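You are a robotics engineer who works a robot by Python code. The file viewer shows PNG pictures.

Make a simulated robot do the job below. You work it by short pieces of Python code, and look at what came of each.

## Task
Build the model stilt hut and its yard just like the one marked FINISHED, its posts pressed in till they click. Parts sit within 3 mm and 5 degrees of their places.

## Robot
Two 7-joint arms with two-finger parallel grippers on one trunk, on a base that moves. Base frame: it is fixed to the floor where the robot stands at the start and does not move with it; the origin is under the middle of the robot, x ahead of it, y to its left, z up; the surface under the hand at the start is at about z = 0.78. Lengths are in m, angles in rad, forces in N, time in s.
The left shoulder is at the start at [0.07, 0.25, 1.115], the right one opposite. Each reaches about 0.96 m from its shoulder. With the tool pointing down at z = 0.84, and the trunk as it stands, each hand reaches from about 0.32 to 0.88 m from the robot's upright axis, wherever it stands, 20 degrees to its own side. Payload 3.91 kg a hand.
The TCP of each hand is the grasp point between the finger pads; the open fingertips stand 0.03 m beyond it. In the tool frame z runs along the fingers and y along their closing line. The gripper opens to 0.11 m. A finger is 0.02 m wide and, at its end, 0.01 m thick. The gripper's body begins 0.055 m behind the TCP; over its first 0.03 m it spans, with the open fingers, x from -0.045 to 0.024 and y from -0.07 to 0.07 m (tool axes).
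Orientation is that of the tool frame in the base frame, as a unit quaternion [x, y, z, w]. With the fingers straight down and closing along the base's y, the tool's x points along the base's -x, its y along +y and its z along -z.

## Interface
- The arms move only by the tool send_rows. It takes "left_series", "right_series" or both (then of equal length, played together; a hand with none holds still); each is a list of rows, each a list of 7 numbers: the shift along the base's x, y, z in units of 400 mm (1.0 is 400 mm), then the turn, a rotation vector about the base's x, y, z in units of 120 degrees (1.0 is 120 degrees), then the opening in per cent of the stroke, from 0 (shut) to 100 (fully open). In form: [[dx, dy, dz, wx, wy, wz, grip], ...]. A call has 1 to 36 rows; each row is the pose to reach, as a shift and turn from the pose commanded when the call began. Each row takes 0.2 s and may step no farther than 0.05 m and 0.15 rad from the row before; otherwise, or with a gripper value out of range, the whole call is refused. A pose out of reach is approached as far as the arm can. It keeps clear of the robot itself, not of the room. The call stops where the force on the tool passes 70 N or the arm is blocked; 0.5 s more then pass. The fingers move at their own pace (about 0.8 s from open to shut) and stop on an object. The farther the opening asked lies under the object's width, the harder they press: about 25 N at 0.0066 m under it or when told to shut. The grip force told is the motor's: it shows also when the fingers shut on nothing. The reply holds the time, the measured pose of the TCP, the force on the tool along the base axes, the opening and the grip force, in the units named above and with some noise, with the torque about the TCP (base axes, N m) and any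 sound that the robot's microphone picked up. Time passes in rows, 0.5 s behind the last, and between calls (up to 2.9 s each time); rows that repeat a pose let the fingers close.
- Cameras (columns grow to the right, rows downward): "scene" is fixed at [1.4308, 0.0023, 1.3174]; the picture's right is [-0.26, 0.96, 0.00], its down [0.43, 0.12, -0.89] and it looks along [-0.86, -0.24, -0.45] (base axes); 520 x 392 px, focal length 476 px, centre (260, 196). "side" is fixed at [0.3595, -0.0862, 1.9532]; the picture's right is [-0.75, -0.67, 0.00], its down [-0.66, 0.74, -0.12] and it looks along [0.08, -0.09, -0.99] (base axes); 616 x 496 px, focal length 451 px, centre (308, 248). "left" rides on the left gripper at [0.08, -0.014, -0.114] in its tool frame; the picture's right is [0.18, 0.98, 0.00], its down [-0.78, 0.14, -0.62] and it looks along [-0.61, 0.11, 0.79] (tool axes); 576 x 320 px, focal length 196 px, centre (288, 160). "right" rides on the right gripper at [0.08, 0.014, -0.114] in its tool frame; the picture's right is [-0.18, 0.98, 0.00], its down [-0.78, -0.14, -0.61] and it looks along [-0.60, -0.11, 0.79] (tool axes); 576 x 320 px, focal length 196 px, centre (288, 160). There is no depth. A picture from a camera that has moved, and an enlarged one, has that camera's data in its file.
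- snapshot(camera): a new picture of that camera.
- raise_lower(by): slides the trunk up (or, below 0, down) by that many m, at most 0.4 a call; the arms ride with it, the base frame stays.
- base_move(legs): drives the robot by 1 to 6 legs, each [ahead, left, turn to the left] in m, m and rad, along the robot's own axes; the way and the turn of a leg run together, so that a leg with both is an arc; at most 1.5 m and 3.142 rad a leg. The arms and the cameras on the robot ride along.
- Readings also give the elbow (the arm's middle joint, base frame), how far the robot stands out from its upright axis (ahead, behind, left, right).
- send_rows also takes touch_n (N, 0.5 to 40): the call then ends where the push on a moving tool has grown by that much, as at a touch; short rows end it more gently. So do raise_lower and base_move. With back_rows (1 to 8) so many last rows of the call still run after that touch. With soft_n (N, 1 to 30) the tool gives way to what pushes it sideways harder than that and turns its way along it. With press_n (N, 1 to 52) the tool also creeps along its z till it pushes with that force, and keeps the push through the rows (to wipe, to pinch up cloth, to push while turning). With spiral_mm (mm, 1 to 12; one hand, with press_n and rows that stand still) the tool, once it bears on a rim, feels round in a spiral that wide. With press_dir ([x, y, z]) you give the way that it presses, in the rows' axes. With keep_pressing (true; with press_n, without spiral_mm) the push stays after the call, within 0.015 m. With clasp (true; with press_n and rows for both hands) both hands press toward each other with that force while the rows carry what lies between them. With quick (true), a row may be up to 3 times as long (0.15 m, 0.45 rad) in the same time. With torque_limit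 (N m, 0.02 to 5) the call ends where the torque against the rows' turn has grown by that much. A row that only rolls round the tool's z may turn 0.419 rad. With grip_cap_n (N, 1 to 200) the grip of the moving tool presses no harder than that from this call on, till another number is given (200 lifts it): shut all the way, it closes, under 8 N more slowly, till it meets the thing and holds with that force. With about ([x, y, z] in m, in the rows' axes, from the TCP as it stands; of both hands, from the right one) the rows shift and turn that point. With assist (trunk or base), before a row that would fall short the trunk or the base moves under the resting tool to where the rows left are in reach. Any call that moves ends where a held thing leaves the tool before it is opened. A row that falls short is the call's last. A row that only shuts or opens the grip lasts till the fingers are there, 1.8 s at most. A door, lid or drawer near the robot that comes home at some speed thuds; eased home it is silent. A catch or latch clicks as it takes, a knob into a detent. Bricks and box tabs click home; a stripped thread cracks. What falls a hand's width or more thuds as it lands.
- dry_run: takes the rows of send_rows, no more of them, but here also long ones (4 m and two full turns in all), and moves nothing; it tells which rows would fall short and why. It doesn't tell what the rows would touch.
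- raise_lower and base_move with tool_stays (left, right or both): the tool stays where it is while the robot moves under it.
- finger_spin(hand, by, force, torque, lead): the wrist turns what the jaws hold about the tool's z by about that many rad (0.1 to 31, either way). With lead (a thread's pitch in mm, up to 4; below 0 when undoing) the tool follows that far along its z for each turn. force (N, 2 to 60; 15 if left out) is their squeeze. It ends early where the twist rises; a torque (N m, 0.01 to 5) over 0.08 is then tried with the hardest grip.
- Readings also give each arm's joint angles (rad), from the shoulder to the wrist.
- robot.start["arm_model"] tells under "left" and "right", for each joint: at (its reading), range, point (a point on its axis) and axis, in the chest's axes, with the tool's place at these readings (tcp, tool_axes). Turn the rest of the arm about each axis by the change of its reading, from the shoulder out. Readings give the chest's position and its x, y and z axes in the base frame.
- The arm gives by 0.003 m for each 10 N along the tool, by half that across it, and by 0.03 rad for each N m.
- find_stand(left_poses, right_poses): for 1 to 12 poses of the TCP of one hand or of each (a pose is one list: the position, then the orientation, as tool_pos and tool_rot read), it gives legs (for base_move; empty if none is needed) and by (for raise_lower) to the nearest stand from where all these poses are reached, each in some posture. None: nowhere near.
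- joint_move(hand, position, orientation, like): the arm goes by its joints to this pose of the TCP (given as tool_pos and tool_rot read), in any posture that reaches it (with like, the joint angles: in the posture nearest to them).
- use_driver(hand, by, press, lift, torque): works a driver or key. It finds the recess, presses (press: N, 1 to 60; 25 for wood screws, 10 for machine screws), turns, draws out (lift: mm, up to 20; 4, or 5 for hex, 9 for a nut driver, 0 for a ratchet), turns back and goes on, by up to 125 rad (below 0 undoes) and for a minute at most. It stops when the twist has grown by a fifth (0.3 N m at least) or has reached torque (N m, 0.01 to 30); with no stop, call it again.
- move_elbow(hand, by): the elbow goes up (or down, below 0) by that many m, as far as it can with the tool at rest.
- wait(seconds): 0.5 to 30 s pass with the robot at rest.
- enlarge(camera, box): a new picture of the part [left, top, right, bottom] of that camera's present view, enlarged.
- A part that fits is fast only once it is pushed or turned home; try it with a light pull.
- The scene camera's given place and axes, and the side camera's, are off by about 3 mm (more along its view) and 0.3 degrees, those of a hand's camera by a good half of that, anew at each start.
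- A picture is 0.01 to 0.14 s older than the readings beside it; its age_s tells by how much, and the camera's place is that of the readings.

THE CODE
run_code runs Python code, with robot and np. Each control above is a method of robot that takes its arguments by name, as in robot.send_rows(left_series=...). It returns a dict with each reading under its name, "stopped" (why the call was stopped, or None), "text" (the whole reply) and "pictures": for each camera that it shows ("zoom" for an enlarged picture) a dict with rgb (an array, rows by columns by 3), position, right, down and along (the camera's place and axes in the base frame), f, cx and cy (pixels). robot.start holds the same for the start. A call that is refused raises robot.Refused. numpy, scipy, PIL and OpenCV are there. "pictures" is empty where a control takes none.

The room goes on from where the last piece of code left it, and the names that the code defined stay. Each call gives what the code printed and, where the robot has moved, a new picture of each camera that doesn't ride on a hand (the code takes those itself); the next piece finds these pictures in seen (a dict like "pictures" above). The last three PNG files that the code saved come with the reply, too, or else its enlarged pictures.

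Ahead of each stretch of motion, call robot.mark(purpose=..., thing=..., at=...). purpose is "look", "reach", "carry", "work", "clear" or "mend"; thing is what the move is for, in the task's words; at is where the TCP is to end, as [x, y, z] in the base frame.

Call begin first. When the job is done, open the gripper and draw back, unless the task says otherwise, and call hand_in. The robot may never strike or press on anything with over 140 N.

Request:
begin()

```text
The code runs in /workdir/runs/start0.
t: 0.0
left_tool_pos: [0.5775, -0.0002, 1.026]
left_tool_rot: [0.0, 1.0, 0.001, -0.001]
left_contact_force: [-0.3, -0.8, 0.0]
left_torque: [-0.01, -0.01, -0.01]
left_width: 0.1099
left_grip_force: 0.1
left_joint angles: [1.415, 0.216, -1.091, 1.58, 1.405, -2.012, 1.288]
left_elbow: [0.4634, 0.3189, 1.0631]
right_tool_pos: [0.3991, -0.4197, 1.1011]
right_tool_rot: [0.0, 1.0, 0.001, 0.0]
right_contact_force: [-0.5, 0.1, 0.6]
right_torque: [0.01, 0.01, 0.02]
right_width: 0.1099
right_grip_force: 0.0
right_joint angles: [1.635, 1.41, -1.098, 2.135, -1.257, 2.011, -2.344]
right_elbow: [0.1503, -0.64, 1.1296]
trunk travel left (down, up): [-0.55, 0.39]
robot x, y, heading: [-0.0008, 0.0022, -0.003]
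stands out: [0.627, 0.29, 0.395, 0.72]
chest position: [0.0031, -0.001, 1.1154]
chest axes: [[1.0, 0.0, -0.0035], [0.0, 1.0, 0.0016], [0.0035, -0.0016, 1.0]]
at 0 s; pictures: scene, side
```

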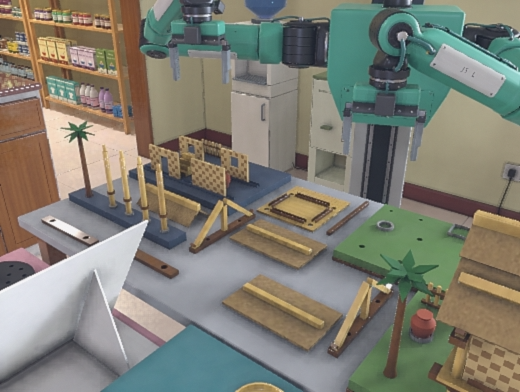

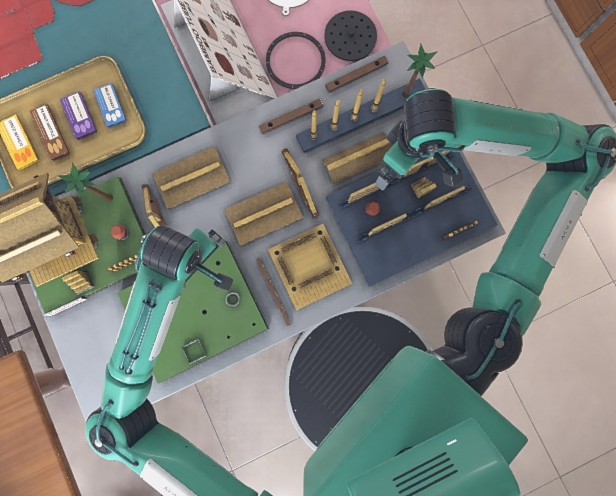

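```python
import numpy as np
from PIL import Image
print(robot.start.keys())
print({k:v for k,v in robot.start.items() if k not in('pictures','text')})
print(robot.start['text'])
def save(p,name):
    Image.fromarray(np.asarray(p['rgb']).astype(np.uint8)).save(name)
r=robot.enlarge(camera='side',box=[0,150,200,330])
print(r.keys(), r['text'])
save(r['pictures']['zoom'],'a.png')
r=robot.enlarge(camera='scene',box=[340,190,520,392])
save(r['pictures']['zoom'],'b.png')
print(r['pictures']['zoom']['rgb'].shape, {k:v for k,v in r['pictures']['zoom'].items() if k!='rgb'})
r=robot.snapshot(camera='left')
print(r['pictures'].keys())
save(r['pictures']['left'],'c.png')
```

```text
dict_keys(['stopped', 'text', 't', 'left_tool_pos', 'left_tool_rot', 'left_contact_force', 'left_torque', 'left_width', 'left_grip_force', 'left_joint angles', 'left_elbow', 'right_tool_pos', 'right_tool_rot', 'right_contact_force', 'right_torque', 'right_width', 'right_grip_force', 'right_joint angles', 'right_elbow', 'trunk travel left (down, up)', 'robot x, y, heading', 'stands out', 'chest position', 'chest axes', 'pictures', 'arm_model'])
{'stopped': None, 't': 0.0, 'left_tool_pos': [0.5775, -0.0002, 1.026], 'left_tool_rot': [0.0, 1.0, 0.001, -0.001], 'left_contact_force': [-0.3, -0.8, 0.0], 'left_torque': [-0.01, -0.01, -0.01], 'left_width': 0.1099, 'left_grip_force': 0.1, 'left_joint angles': [1.415, 0.216, -1.091, 1.58, 1.405, -2.012, 1.288], 'left_elbow': [0.4634, 0.3189, 1.0631], 'right_tool_pos': [0.3991, -0.4197, 1.1011], 'right_tool_rot': [0.0, 1.0, 0.001, 0.0], 'right_contact_force': [-0.5, 0.1, 0.6], 'right_torque': [0.01, 0.01, 0.02], 'right_width': 0.1099, 'right_grip_force': 0.0, 'right_joint angles': [1.635, 1.41, -1.098, 2.135, -1.257, 2.011, -2.344], 'right_elbow': [0.1503, -0.64,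 1.1296], 'trunk travel left (down, up)': [-0.55, 0.39], 'robot x, y, heading': [-0.0008, 0.0022, -0.003], 'stands out': [0.627, 0.29, 0.395, 0.72], 'chest position': [0.0031, -0.001, 1.1154], 'chest axes': [[1.0, 0.0, -0.0035], [0.0, 1.0, 0.0016], [0.0035, -0.0016, 1.0]], 'arm_model': {'left': {'at': [1.41476, 0.21694, -1.09031, 1.57952, 1.40464, -2.01236, 1.28788], 'range': [[-1.15192, 2.96706], [-0.40143, 2.56563], [-2.56563, 2.56563], [0.03491, 2.51327], [-2.86234, 2.86234], [-2.00713, 2.00713], [-3.00197, 3.00197]], 'point': [[0.0661, 0.1762, 0.0003], [0.0661, 0.2518, 0.0002], [0.1819, 0.2776, -0.0177], [0.4574, 0.3205, -0.0507], [0.5064, 0.222, -0.0027], [0.5694, 0.0038, 0.1056], [0.5697, 0.0037, 0.0506]], 'axis': [[0.0, -1.0, 0.0016], [0.1519, 0.0016, 0.9884], [-0.9652, -0.215, 0.1487], [-0.0364, -0.4528, -0.8909], [-0.2504, 0.8672, -0.4305], [-0.9601, -0.2795, -0.0044], [-0.0052, 0.0021, 1.0]], 'slides': [False, False, False, False, False, False, False], 'tcp': [0.5704, 0.0034, -0.0843], 'tool_axes': [[-1.0, -0.0002, -0.0052], [-0.0002, 1.0, -0.0021], [0.0052, -0.0021, -1.0]]}, 'right': {'at': [1.63555, 1.41023, -1.09711, 2.13401, -1.25629, 2.01132, -2.34485], 'range': [[-1.15192, 2.96706], [-0.40143, 2.56563], [-2.56563, 2.56563], [0.03491, 2.51327], [-2.86234, 2.86234], [-2.00713, 2.00713], [-3.00197, 3.00197]], 'point': [[0.0661, -0.1726, 0.0008], [0.0661, -0.2482, 0.001], [0.0852, -0.3666, 0.0025], [0.1468, -0.6402, 0.0163], [0.2331, -0.5786, 0.0727], [0.3915, -0.4156, 0.1805], [0.3918, -0.4157, 0.1255]], 'axis': [[0.0, -1.0, 0.0016], [0.0682, -0.0016, -0.9977], [0.1595, -0.9871, 0.0125], [-0.5099, -0.0715, 0.8573], [0.6296, 0.648, 0.4286], [-0.7152, 0.6989, -0.0062], [0.0061, -0.0026, -1.0]], 'slides': [False, False, False, False, False, False, False], 'tcp':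 [0.3927, -0.4161, -0.0095], 'tool_axes': [[-1.0, -0.0001, -0.0061], [-0.0001, 1.0, -0.0026], [0.0061, -0.0026, -1.0]]}}}
t: 0.0
left_tool_pos: [0.5775, -0.0002, 1.026]
left_tool_rot: [0.0, 1.0, 0.001, -0.001]
left_contact_force: [-0.3, -0.8, 0.0]
left_torque: [-0.01, -0.01, -0.01]
left_width: 0.1099
left_grip_force: 0.1
left_joint angles: [1.415, 0.216, -1.091, 1.58, 1.405, -2.012, 1.288]
left_elbow: [0.4634, 0.3189, 1.0631]
right_tool_pos: [0.3991, -0.4197, 1.1011]
right_tool_rot: [0.0, 1.0, 0.001, 0.0]
right_contact_force: [-0.5, 0.1, 0.6]
right_torque: [0.01, 0.01, 0.02]
right_width: 0.1099
right_grip_force: 0.0
right_joint angles: [1.635, 1.41, -1.098, 2.135, -1.257, 2.011, -2.344]
right_elbow: [0.1503, -0.64, 1.1296]
trunk travel left (down, up): [-0.55, 0.39]
robot x, y, heading: [-0.0008, 0.0022, -0.003]
stands out: [0.627, 0.29, 0.395, 0.72]
chest position: [0.0031, -0.001, 1.1154]
chest axes: [[1.0, 0.0, -0.0035], [0.0, 1.0, 0.0016], [0.0035, -0.0016, 1.0]]
dict_keys(['stopped', 'text', '2.76 times; it has an f, cx and cy of its own', 'pictures']) 2.76 times; it has an f, cx and cy of its own
(392, 520, 3) {'position': array([1.4308, 0.0023, 1.3174]), 'right': array([-0.2637,  0.9646,  0.    ]), 'down': array([ 0.4304,  0.1176, -0.8949]), 'along': array([-0.8633, -0.236 , -0.4462]), 'f': 923.1, 'cx': 15.4, 'cy': 11.6, 'age_s': 0.036}
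dict_keys(['left'])
at 0 s; pictures: a.png, b.png, c.png
```

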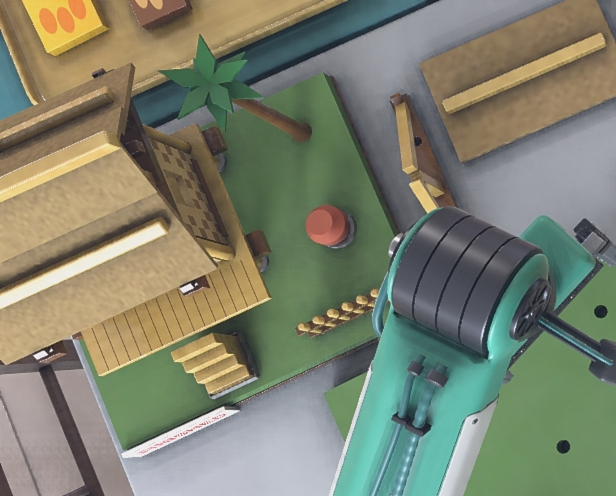

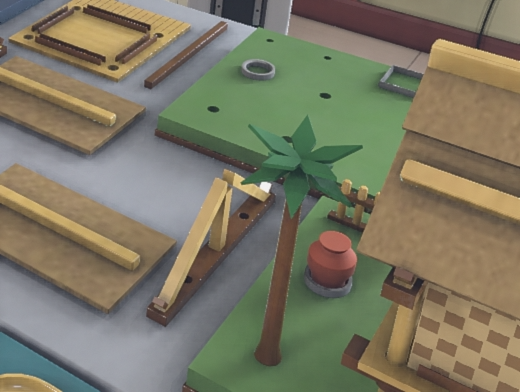

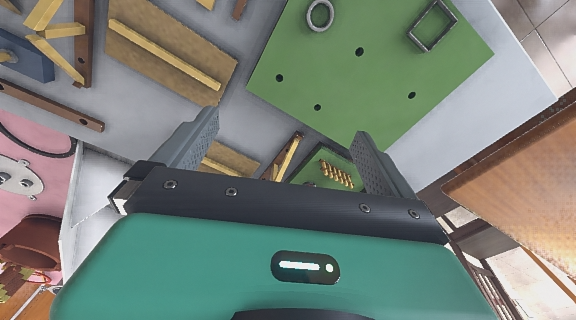

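```python
P={}
def Z(cam,box,name):
    r=robot.enlarge(camera=cam,box=box); p=r['pictures']['zoom']; save(p,name+'.png'); P[name]=p; return p
Z('side',[190,0,314,100],'s_card')
Z('side',[320,120,510,290],'s_rack')
Z('side',[240,40,440,200],'s_posts')
```

```text
at 0 s; pictures: s_card.png, s_rack.png, s_posts.png
```

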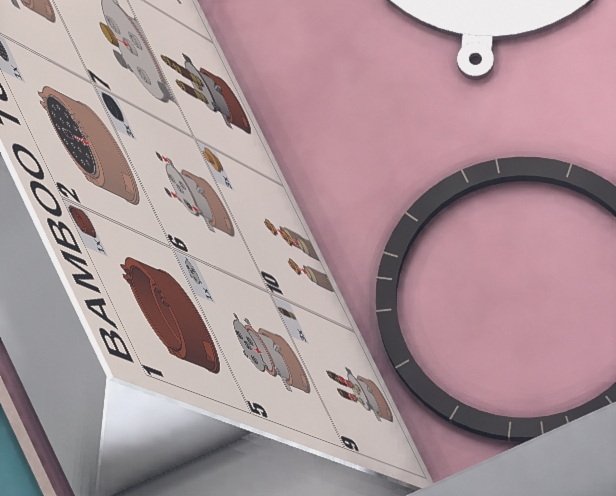

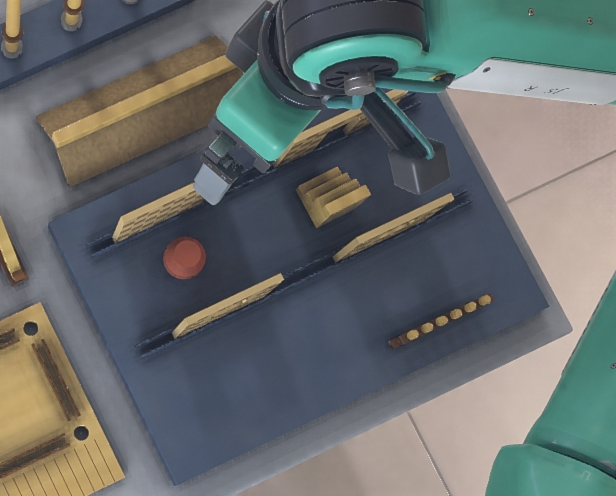

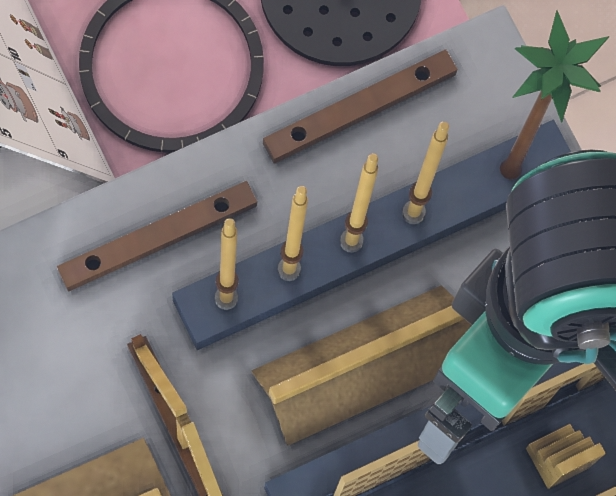

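```python
Z('scene',[40,110,220,260],'c_posts')
Z('scene',[135,120,275,230],'c_rack')
Z('scene',[180,170,380,290],'c_mid')
```

```text
at 0 s; pictures: c_posts.png, c_rack.png, c_mid.png
```

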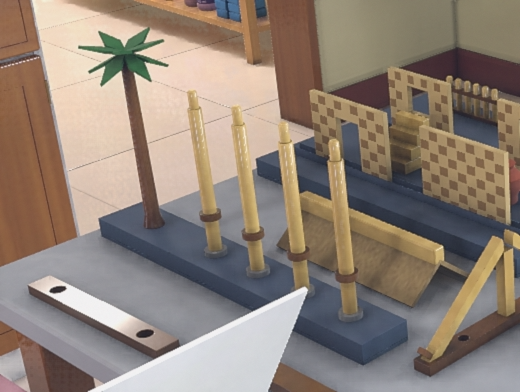

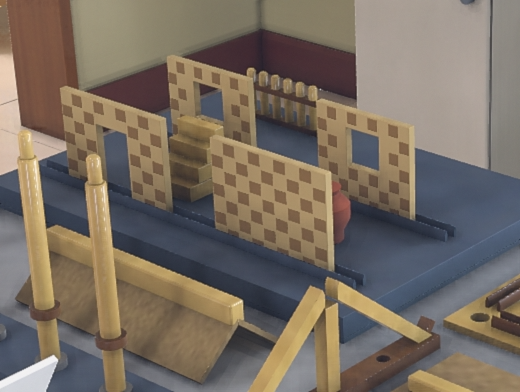

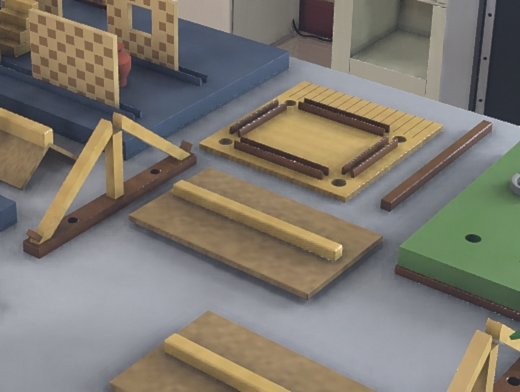

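```python
r=robot.snapshot(camera='right'); P['r0']=r['pictures']['right']; save(P['r0'],'r0.png')
Z('side',[110,210,290,390],'s_plate')
Z('side',[220,130,360,330],'s_mid')
```

```text
at 0 s; pictures: r0.png, s_plate.png, s_mid.png
```

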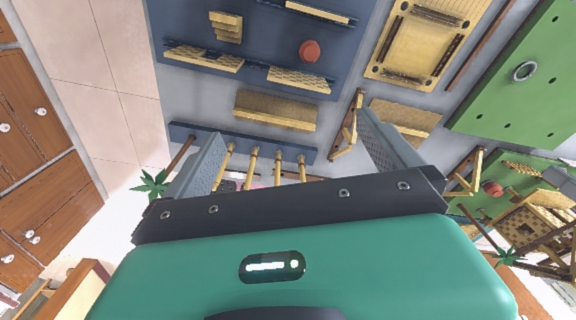

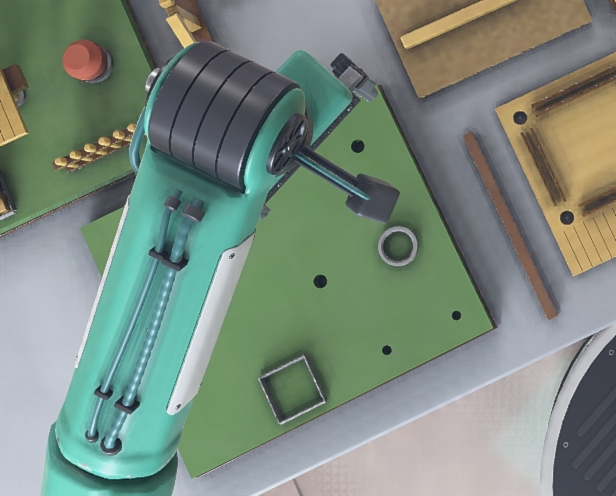

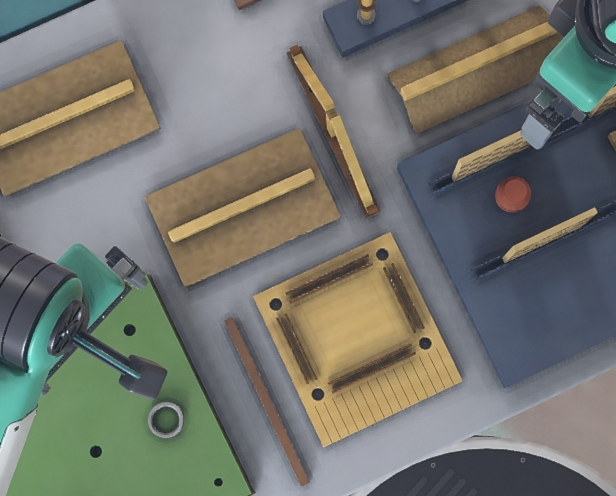

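```python
import cv2
from scipy.spatial.transform import Rotation as Rot
np.set_printoptions(precision=4,suppress=True,linewidth=150)
def ray(p,u,v):
    d=np.asarray(p['along'])+np.asarray(p['right'])*(u-p['cx'])/p['f']+np.asarray(p['down'])*(v-p['cy'])/p['f']
    return np.asarray(p['position'],float),d/np.linalg.norm(d)
def hit(p,u,v,z):
    o,d=ray(p,u,v); return o+d*(z-o[2])/d[2]
def proj(p,X):
    X=np.asarray(X,float)-np.asarray(p['position'])
    zz=X@np.asarray(p['along'])
    return np.stack([p['cx']+p['f']*(X@np.asarray(p['right']))/zz,p['cy']+p['f']*(X@np.asarray(p['down']))/zz],-1)
def tri(*obs):
    A=np.zeros((3,3));b=np.zeros(3);L=[]
    for p,u,v in obs:
        o,d=ray(p,u,v);M=np.eye(3)-np.outer(d,d);A+=M;b+=M@o;L.append((o,M))
    X=np.linalg.solve(A,b)
    return X,[round(float(np.linalg.norm(M@(X-o))*1000),1) for o,M in L]
def ortho(p,z,x0,x1,y0,y1,res=0.001):
    # image up = +x, left = +y
    xs=np.arange(x1,x0,-res);ys=np.arange(y1,y0,-res)
    X,Y=np.meshgrid(xs,ys,indexing='ij')
    uv=proj(p,np.stack([X,Y,np.full_like(X,z)],-1)).astype(np.float32)
    return cv2.remap(np.asarray(p['rgb']).astype(np.uint8),uv[...,0],uv[...,1],cv2.INTER_CUBIC)
S0=robot.start['pictures']['side'];C0=robot.start['pictures']['scene']
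for p in (S0,C0,P['r0'],P['s_mid']): print({k:v for k,v in p.items() if k!='rgb'})
im=ortho(S0,0.78,0.15,1.1,-0.75,0.75,0.0015).copy()
for x in np.arange(0.2,1.1,0.1):
    r_=int((1.1-x)/0.0015); cv2.line(im,(0,r_),(20,r_),(255,255,0),1); cv2.putText(im,'%.1f'%x,(22,r_+4),0,0.4,(255,255,0),1)
for y in np.arange(-0.7,0.75,0.1):
    c=int((0.75-y)/0.0015); cv2.line(im,(c,0),(c,15),(255,255,0),1); cv2.putText(im,'%.1f'%y,(c-12,28),0,0.4,(255,255,0),1)
Image.fromarray(im).save('o.png')
```

```text
{'position': array([ 0.3595, -0.0862,  1.9532]), 'right': array([-0.7455, -0.6665,  0.    ]), 'down': array([-0.6619,  0.7404, -0.1172]), 'along': array([ 0.0781, -0.0874, -0.9931]), 'f': 451.3, 'cx': 308.0, 'cy': 248.0, 'age_s': 0.041}
{'position': array([1.4308, 0.0023, 1.3174]), 'right': array([-0.2637,  0.9646,  0.    ]), 'down': array([ 0.4304,  0.1176, -0.8949]), 'along': array([-0.8633, -0.236 , -0.4462]), 'f': 475.7, 'cx': 260.0, 'cy': 196.0, 'age_s': 0.036}
{'position': array([ 0.3209, -0.4049,  1.2132]), 'right': array([ 0.177 ,  0.9842, -0.0005]), 'down': array([ 0.7758, -0.1391,  0.6155]), 'along': array([ 0.6057, -0.1093, -0.7882]), 'f': 195.8, 'cx': 288.0, 'cy': 160.0, 'age_s': 0.042}
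{'position': array([ 0.3595, -0.0862,  1.9532]), 'right': array([-0.7455, -0.6665,  0.    ]), 'down': array([-0.6619,  0.7404, -0.1172]), 'along': array([ 0.0781, -0.0874, -0.9931]), 'f': 1119.3, 'cx': 352.6, 'cy': 292.6, 'age_s': 0.041}
at 0 s; pictures: o.png
```

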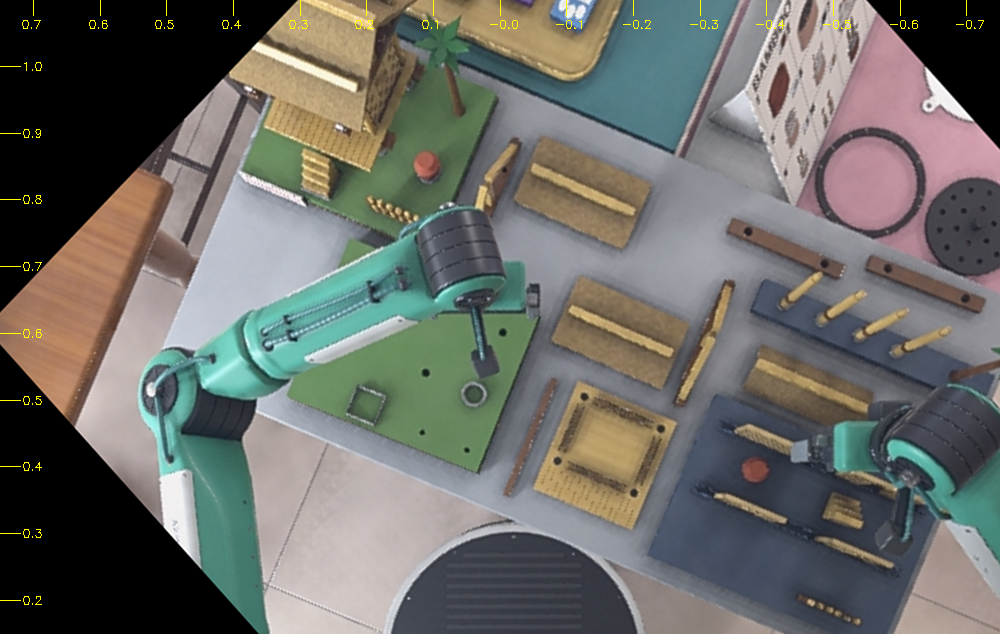

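```python
import time
SZ={'side':(616,496),'scene':(520,392),'left':(576,320),'right':(576,320)}
def hires(cam,box=None,s=5):
    W,H=SZ[cam]
    if box is None: box=[0,0,W,H]
    l,t,r,b=box
    tw,th=int(W/s),int(H/s)
    out=np.zeros((int((b-t)*s),int((r-l)*s),3),np.uint8); base=None
    ys=list(np.linspace(t,max(t,b-th),int(np.ceil((b-t)/(th-2)))).astype(int)) ; xs=list(np.linspace(l,max(l,r-tw),int(np.ceil((r-l)/(tw-2)))).astype(int))
    f0={'side':451.3,'scene':475.7,'left':195.8,'right':195.8}[cam]
    F=f0*s; CX=(W/2-l)*s; CY=(H/2-t)*s
    for y in ys:
        for x in xs:
            x=int(min(x,W-tw));y=int(min(y,H-th))
            p=robot.enlarge(camera=cam,box=[x,y,x+tw,y+th])['pictures']['zoom']
            k=F/p['f']
            # pixel-centre convention: coordinates are continuous with pixel i covering [i,i+1]
            M=np.array([[k,0,CX-k*p['cx']+0.5*k-0.5],[0,k,CY-k*p['cy']+0.5*k-0.5]])
            w=cv2.warpAffine(np.asarray(p['rgb']).astype(np.uint8),M,(out.shape[1],out.shape[0]),flags=cv2.INTER_LINEAR,borderMode=cv2.BORDER_REPLICATE)
            m=cv2.warpAffine(np.ones(p['rgb'].shape[:2],np.uint8),M,(out.shape[1],out.shape[0]),flags=cv2.INTER_NEAREST)
            out[m>0]=w[m>0]; base=p
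    q=dict(base);q.update(rgb=out,f=F,cx=CX,cy=CY);return q
t0=time.time()
HS=hires('side',[0,20,520,400],5); print(time.time()-t0)
HC=hires('scene',[0,110,520,392],5); print(time.time()-t0)
def crop(p,box,name=None,k=1):
    l,t,r,b=[int(a) for a in box]; q=dict(p); im=p['rgb'][t:b,l:r]
    if k!=1: im=cv2.resize(im,None,fx=k,fy=k,interpolation=cv2.INTER_CUBIC)
    q.update(rgb=im,f=p['f']*k,cx=(p['cx']-l)*k,cy=(p['cy']-t)*k)
    if name: save(q,name+'.png'); P[name]=q
    return q
crop(HS,[0,650,900,1550],'a')
crop(HC,[1600,350,2600,1410],'b')
Z('right',[440,130,576,290],'c')
```

```text
13.524118423461914
24.395710945129395
at 0 s; pictures: a.png, b.png, c.png
```

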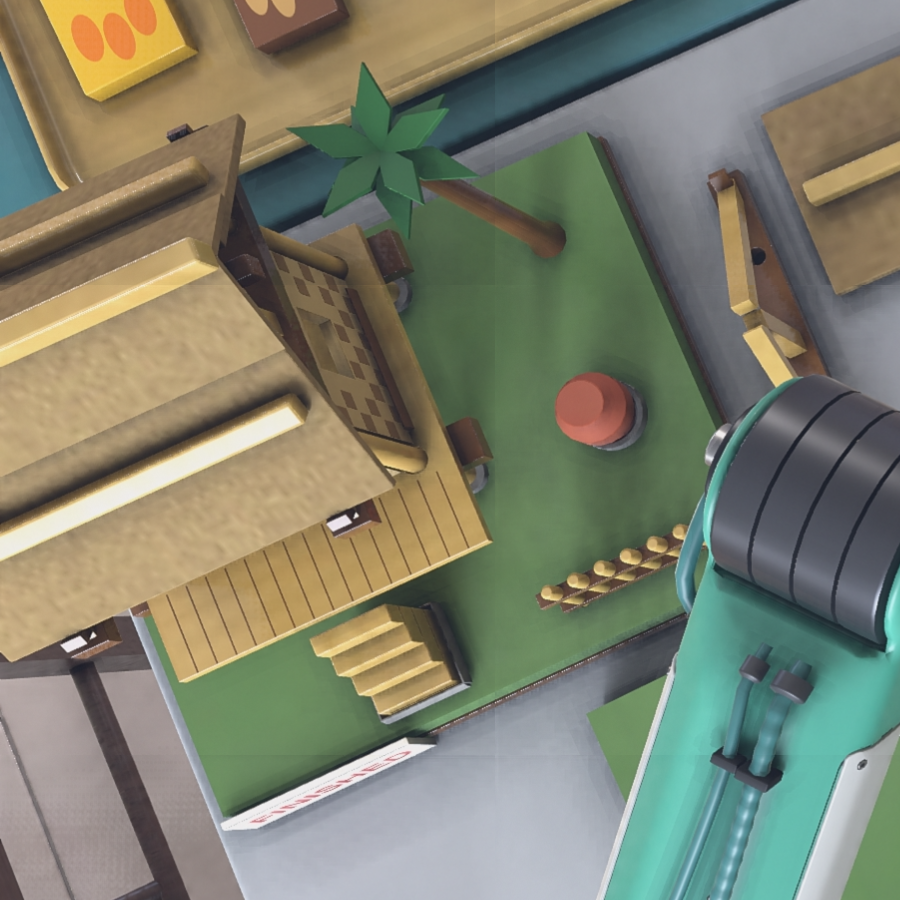

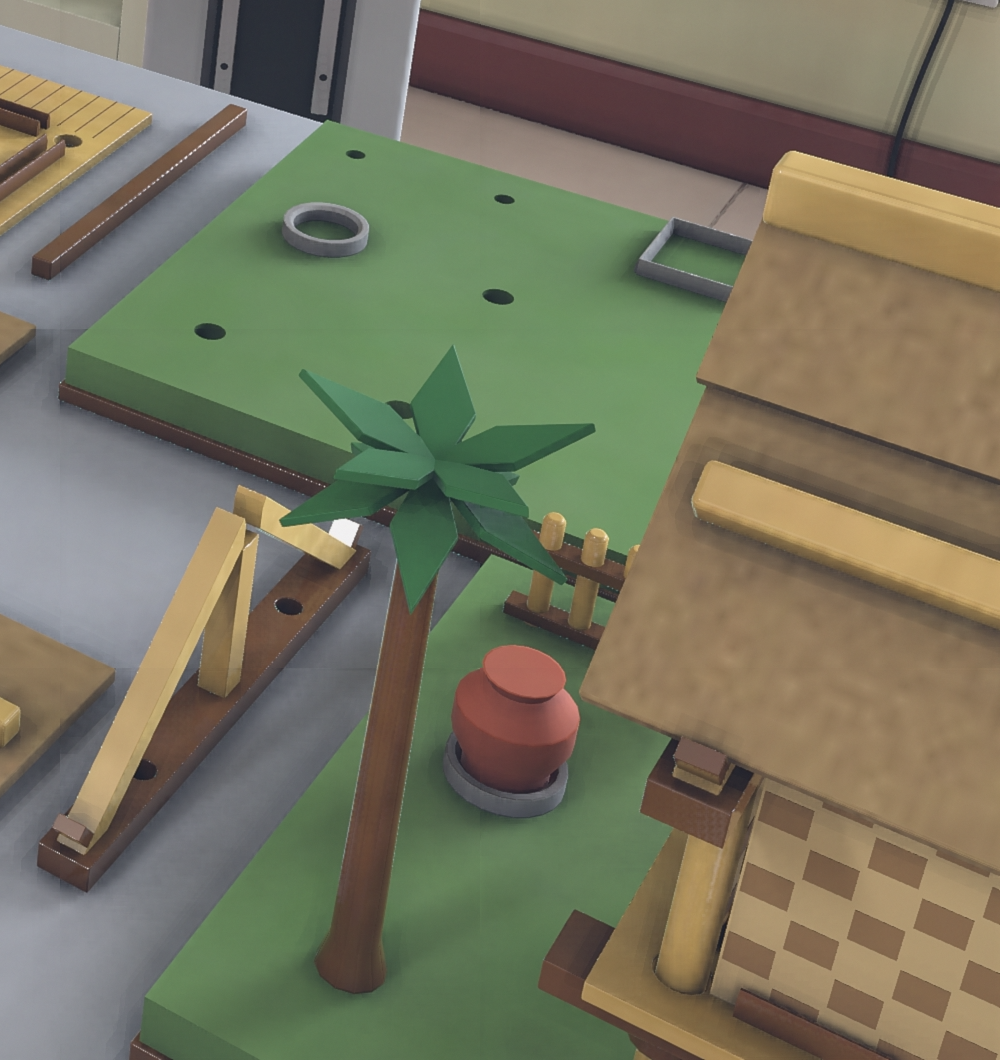

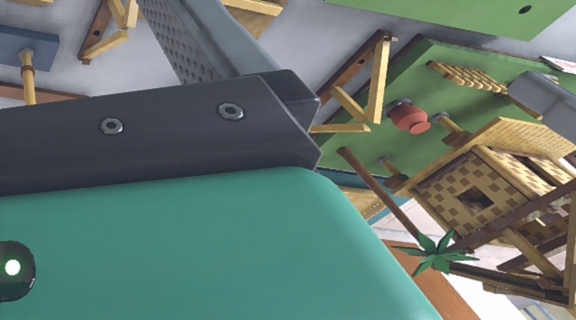

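```python
crop(HC,[180,30,1080,800],'c1')
crop(HC,[620,80,1500,620],'c2',1.3)
crop(HC,[900,330,1900,900],'c3',1.2)
```

```text
at 0 s; pictures: c1.png, c2.png, c3.png
```

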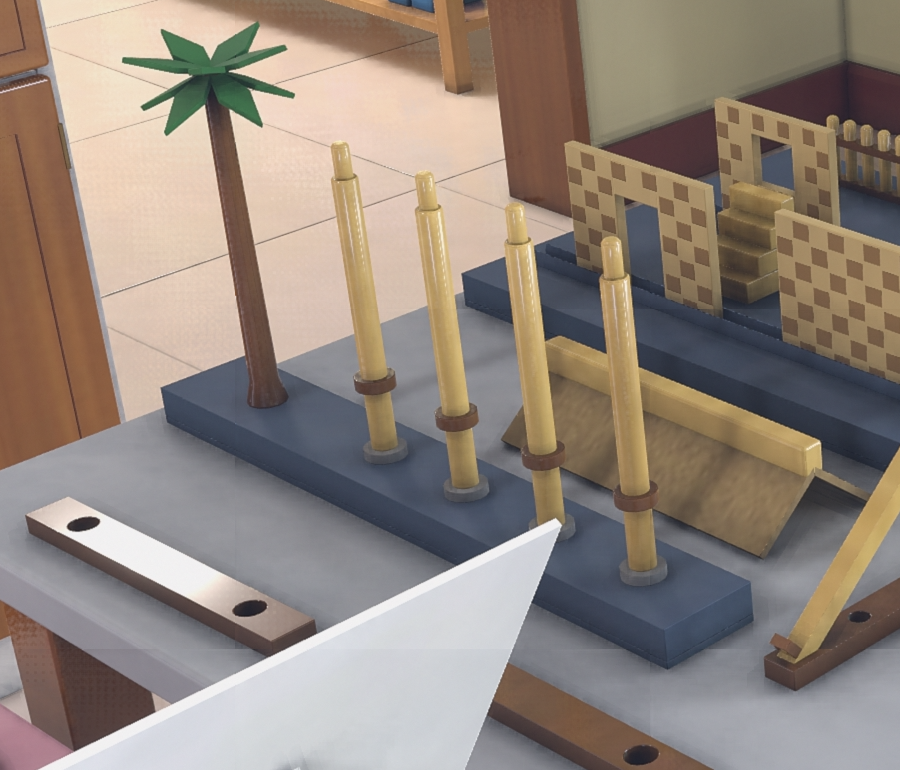

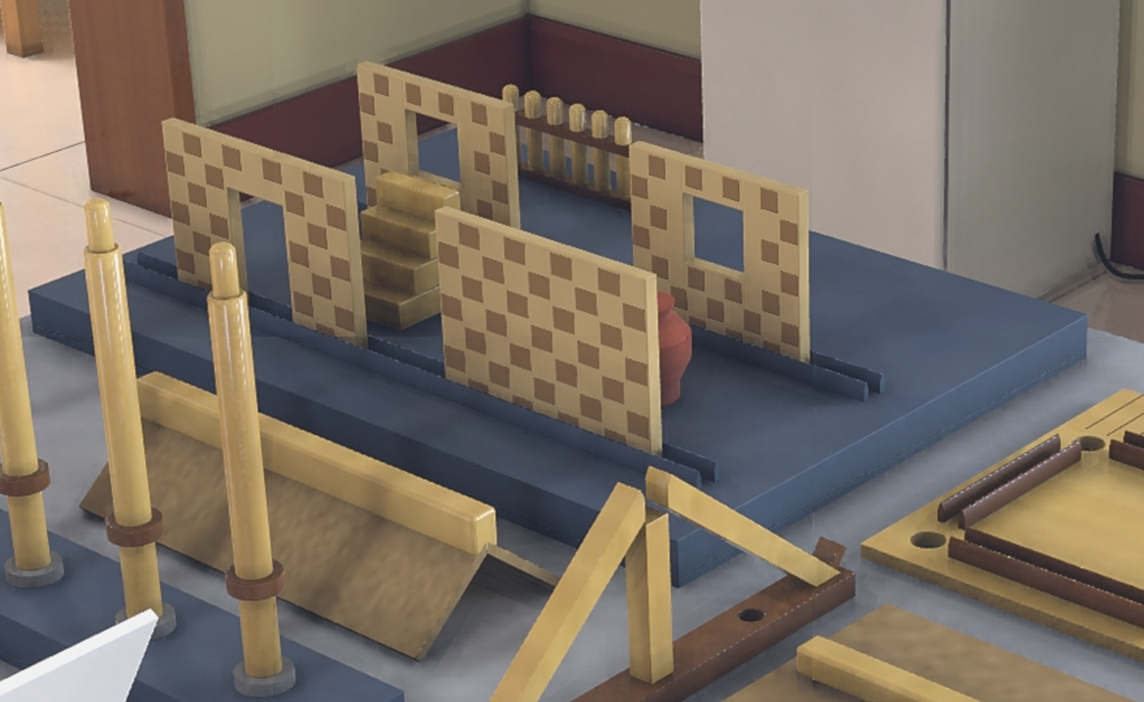

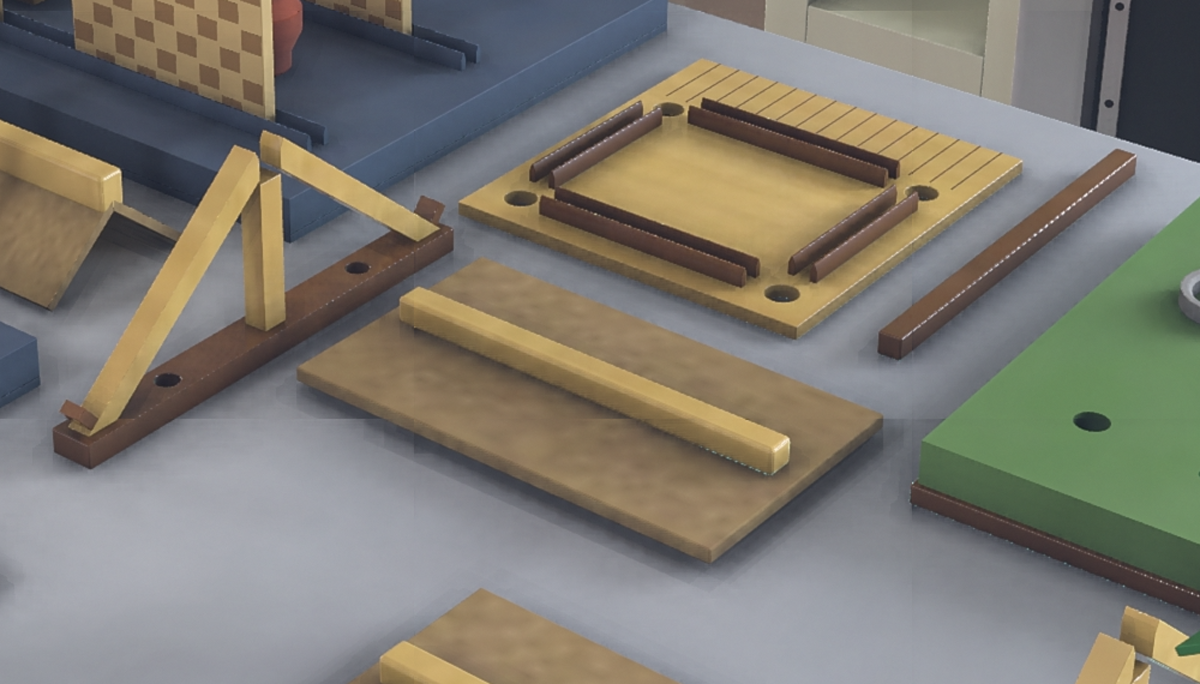

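```python
crop(HS,[1250,100,2300,850],'s1')
crop(HS,[1600,550,2550,1350],'s2')
crop(HS,[1050,600,1850,1550],'s3')
HR=hires('right',[130,0,576,290],5)
```

```text
at 0 s; pictures: s1.png, s2.png, s3.png
```

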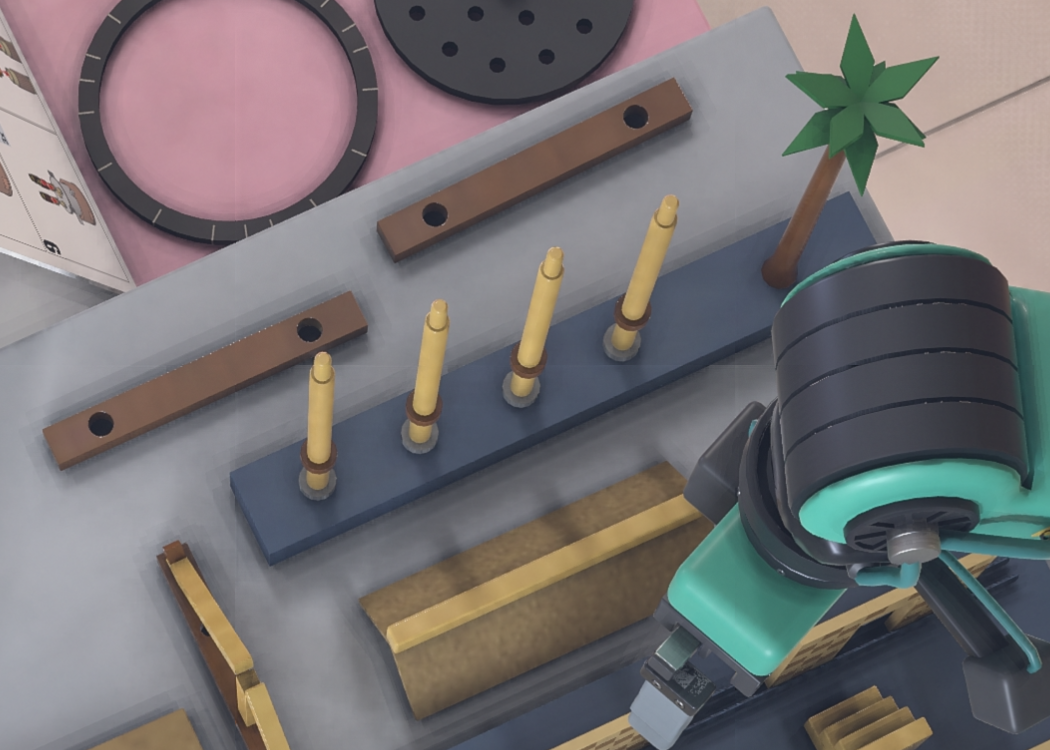

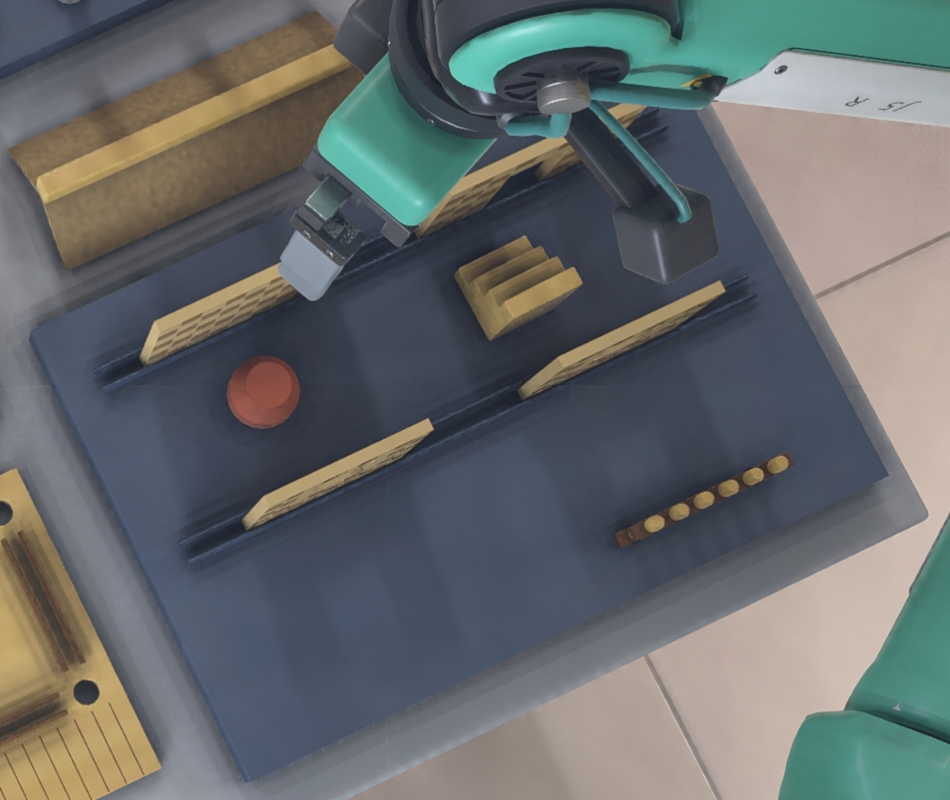

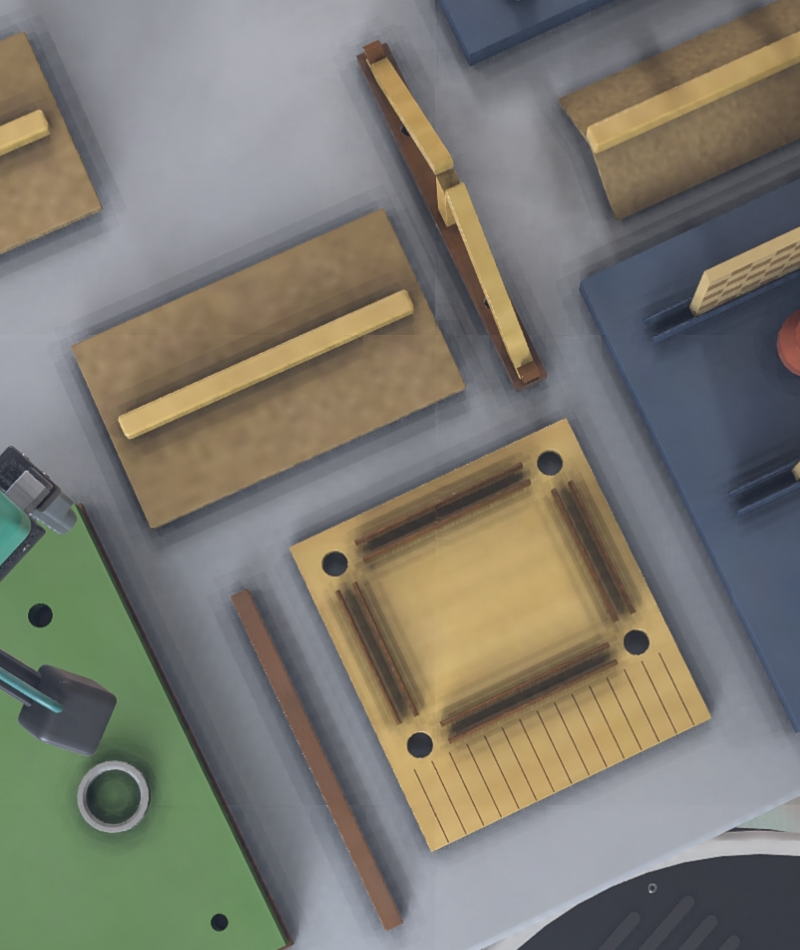

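```python
crop(HR,[1550,650,2230,1450],'r1',1.5)
HL=hires('left',[0,0,576,230],5)
crop(HL,[1150,0,2550,1000],'l1',1)
crop(HL,[0,0,1300,900],'l2',1)
```

```text
at 0 s; pictures: r1.png, l1.png, l2.png
```

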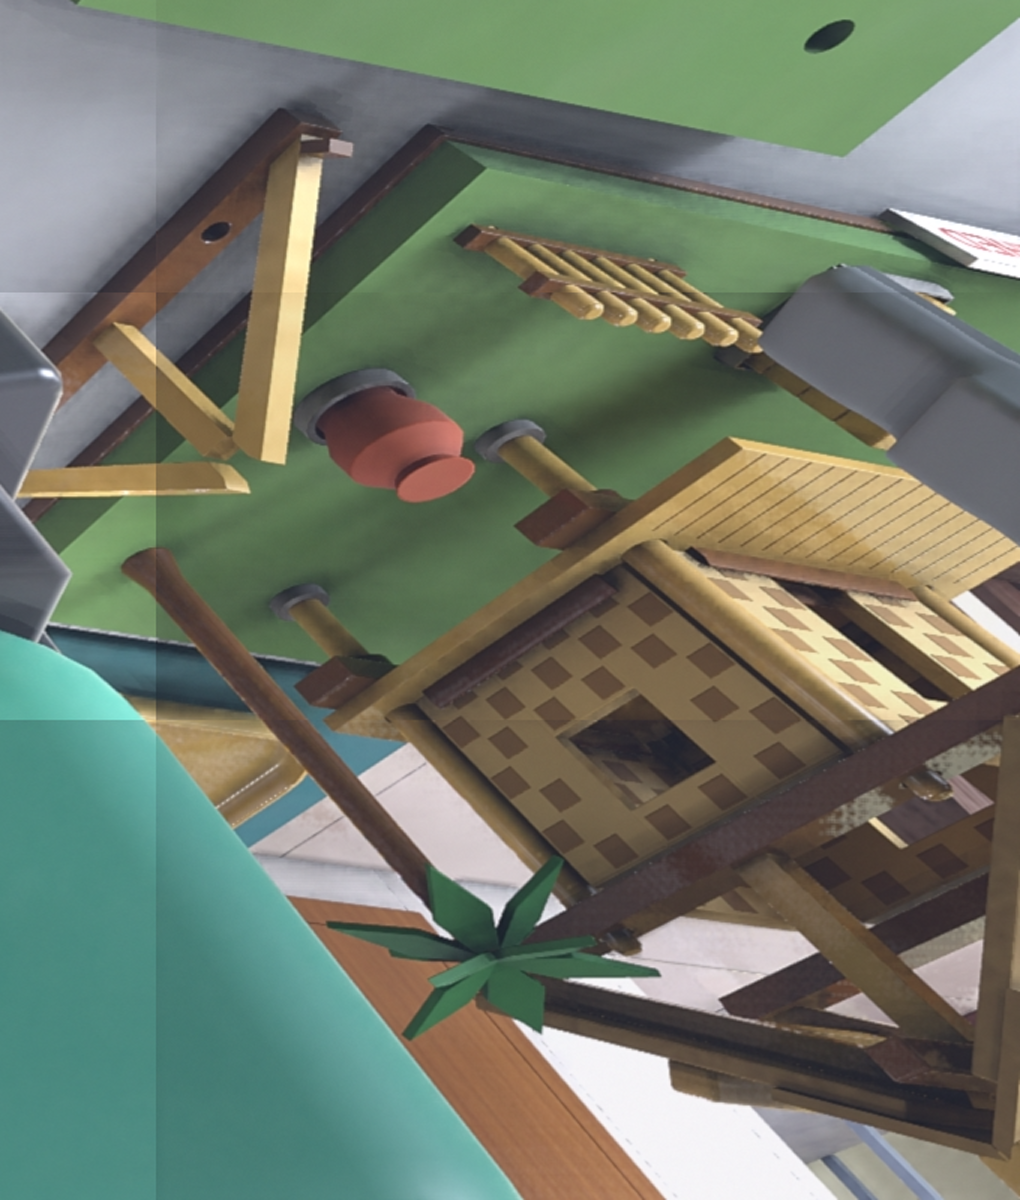

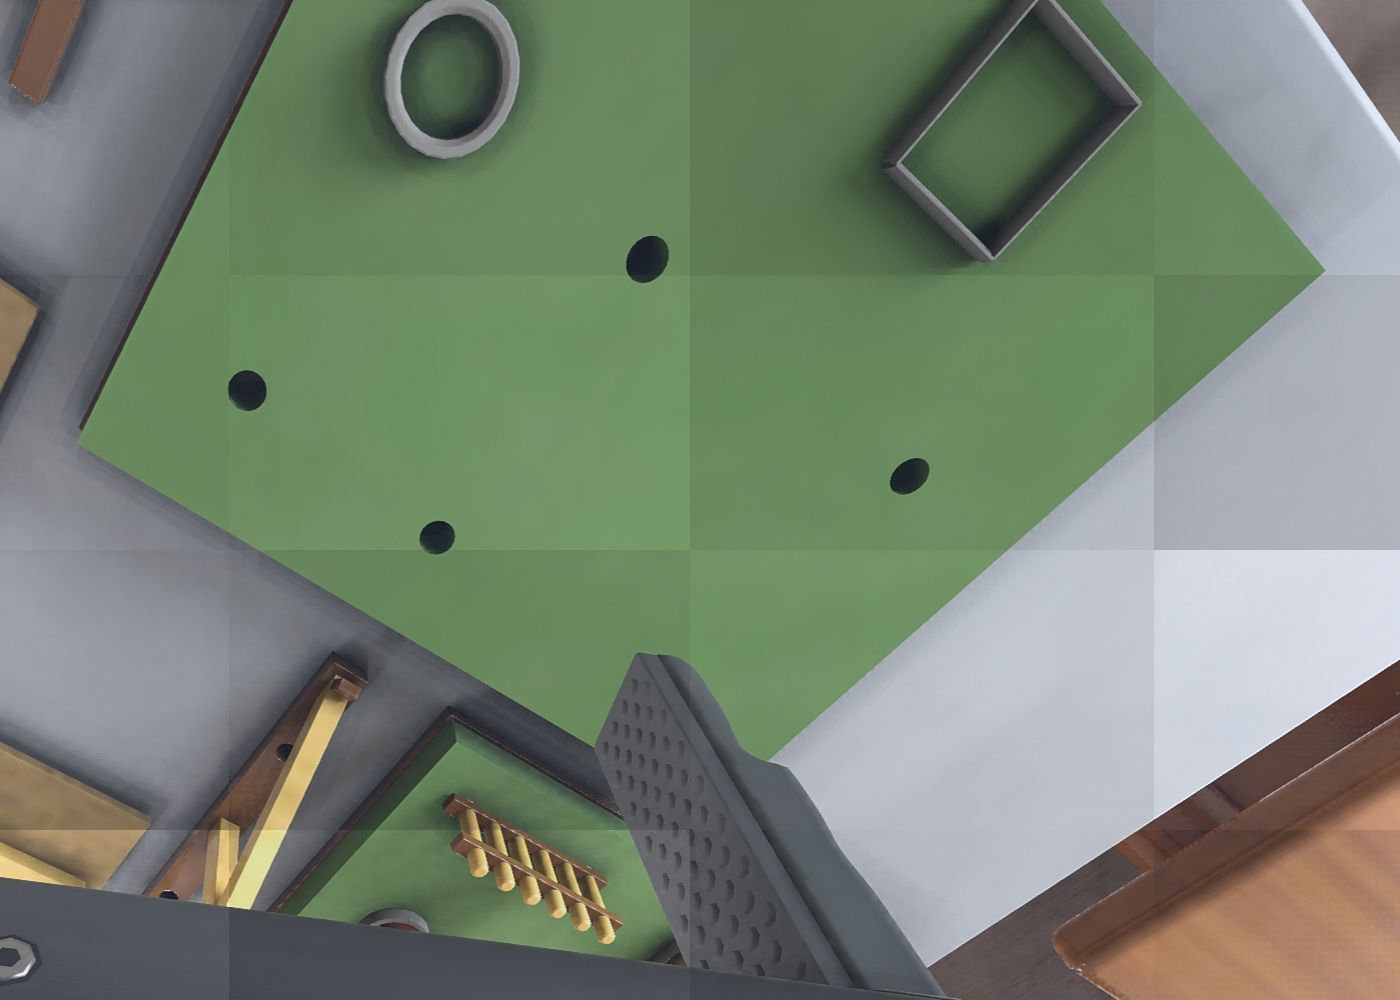

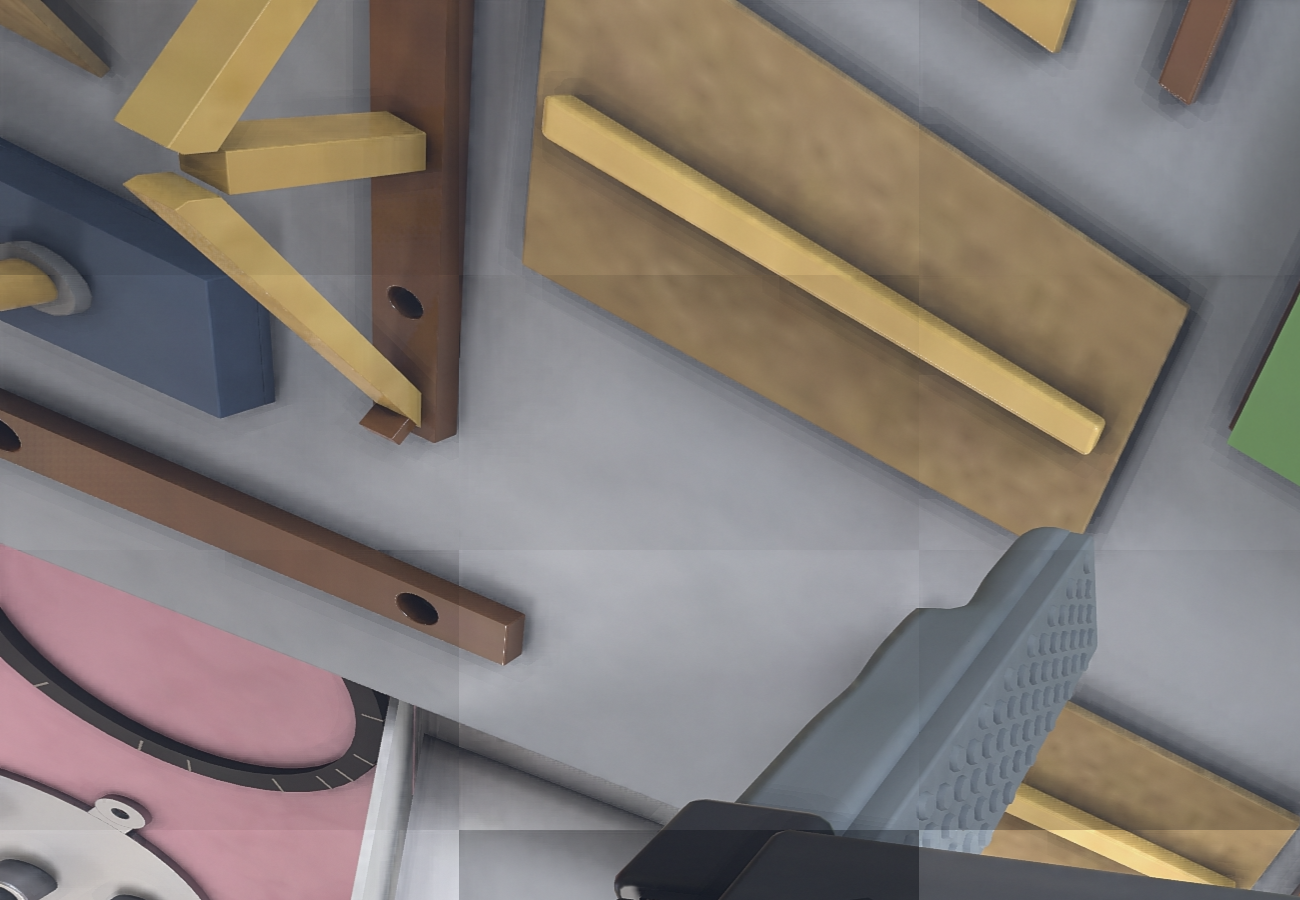

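```python
def blob(p,u,v,R=30,dbg=False):
    # dark blob centre near (u,v): half-level contour with ellipse fit
    l=int(max(0,u-R));t=int(max(0,v-R))
    im=p['rgb'][t:int(v+R),l:int(u+R)].astype(np.float32)
    g=cv2.GaussianBlur(im[...,:2].mean(-1),(0,0),0.7)
    k=4; G=cv2.resize(g,None,fx=k,fy=k,interpolation=cv2.INTER_CUBIC)
    cu,cv_=int((u-l)*k),int((v-t)*k)
    lo=np.percentile(G[max(0,cv_-20):cv_+20,max(0,cu-20):cu+20],30); hi=np.percentile(G,65)
    m=(G<(lo+hi)/2).astype(np.uint8)
    cs,_=cv2.findContours(m,cv2.RETR_EXTERNAL,cv2.CHAIN_APPROX_NONE)
    cs=[c for c in cs if len(c)>20]
    c=max(cs,key=lambda c:cv2.pointPolygonTest(c,(cu,cv_),True))
    c=cv2.convexHull(c) if False else c
    (x,y),(a,b),ang=cv2.fitEllipse(c)
    return l+(x+0.5)/k,t+(y+0.5)/k,a/k,b/k
s3=P['s3'];c3=P['c3'];l1=P['l1'];s1=P['s1'];c1=P['c1']
fl_s=[(335,563),(549,463),(635,642),(420,744)]; fl_c=[(781,293),(520,198),(668,109),(921,192)]
FH=[]
for a,b in zip(fl_s,fl_c):
    A=blob(s3,*a,22);B=blob(c3,*b,24)
    X,e=tri((s3,*A[:2]),(c3,*B[:2]));FH.append(X);print(np.round(A,1),np.round(B,1),X,e)
FH=np.array(FH)
print(np.linalg.norm(FH[0]-FH[1]),np.linalg.norm(FH[1]-FH[2]),np.degrees(np.arctan2(*(FH[1]-FH[2])[[1,0]])))
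crop(HR,[0,0,1250,1000],'r2');crop(HR,[1000,0,2230,900],'r3');crop(HS,[550,1000,1450,1850],'s4')
```

```text
[335.  564.   24.6  25.6] [782.2 293.7  17.   34.4] [ 0.5041 -0.1297  0.7811] [3.7, 3.7]
[549.9 463.1  23.6  25.3] [521.3 198.8  14.8  31.3] [ 0.456  -0.2439  0.7805] [3.2, 3.2]
[636.2 642.3  24.3  25.8] [661.6 117.7  20.4  45.8] [ 0.36   -0.2054  0.7755] [4.8, 4.8]
[420.  745.2  25.1  25.6] [916.9 199.8  21.3  45.3] [ 0.408  -0.0903  0.7771] [4.9, 4.9]
0.12388693228690795 0.1035533112963389 -21.840212576678038
at 0 s; pictures: r2.png, r3.png, s4.png
```

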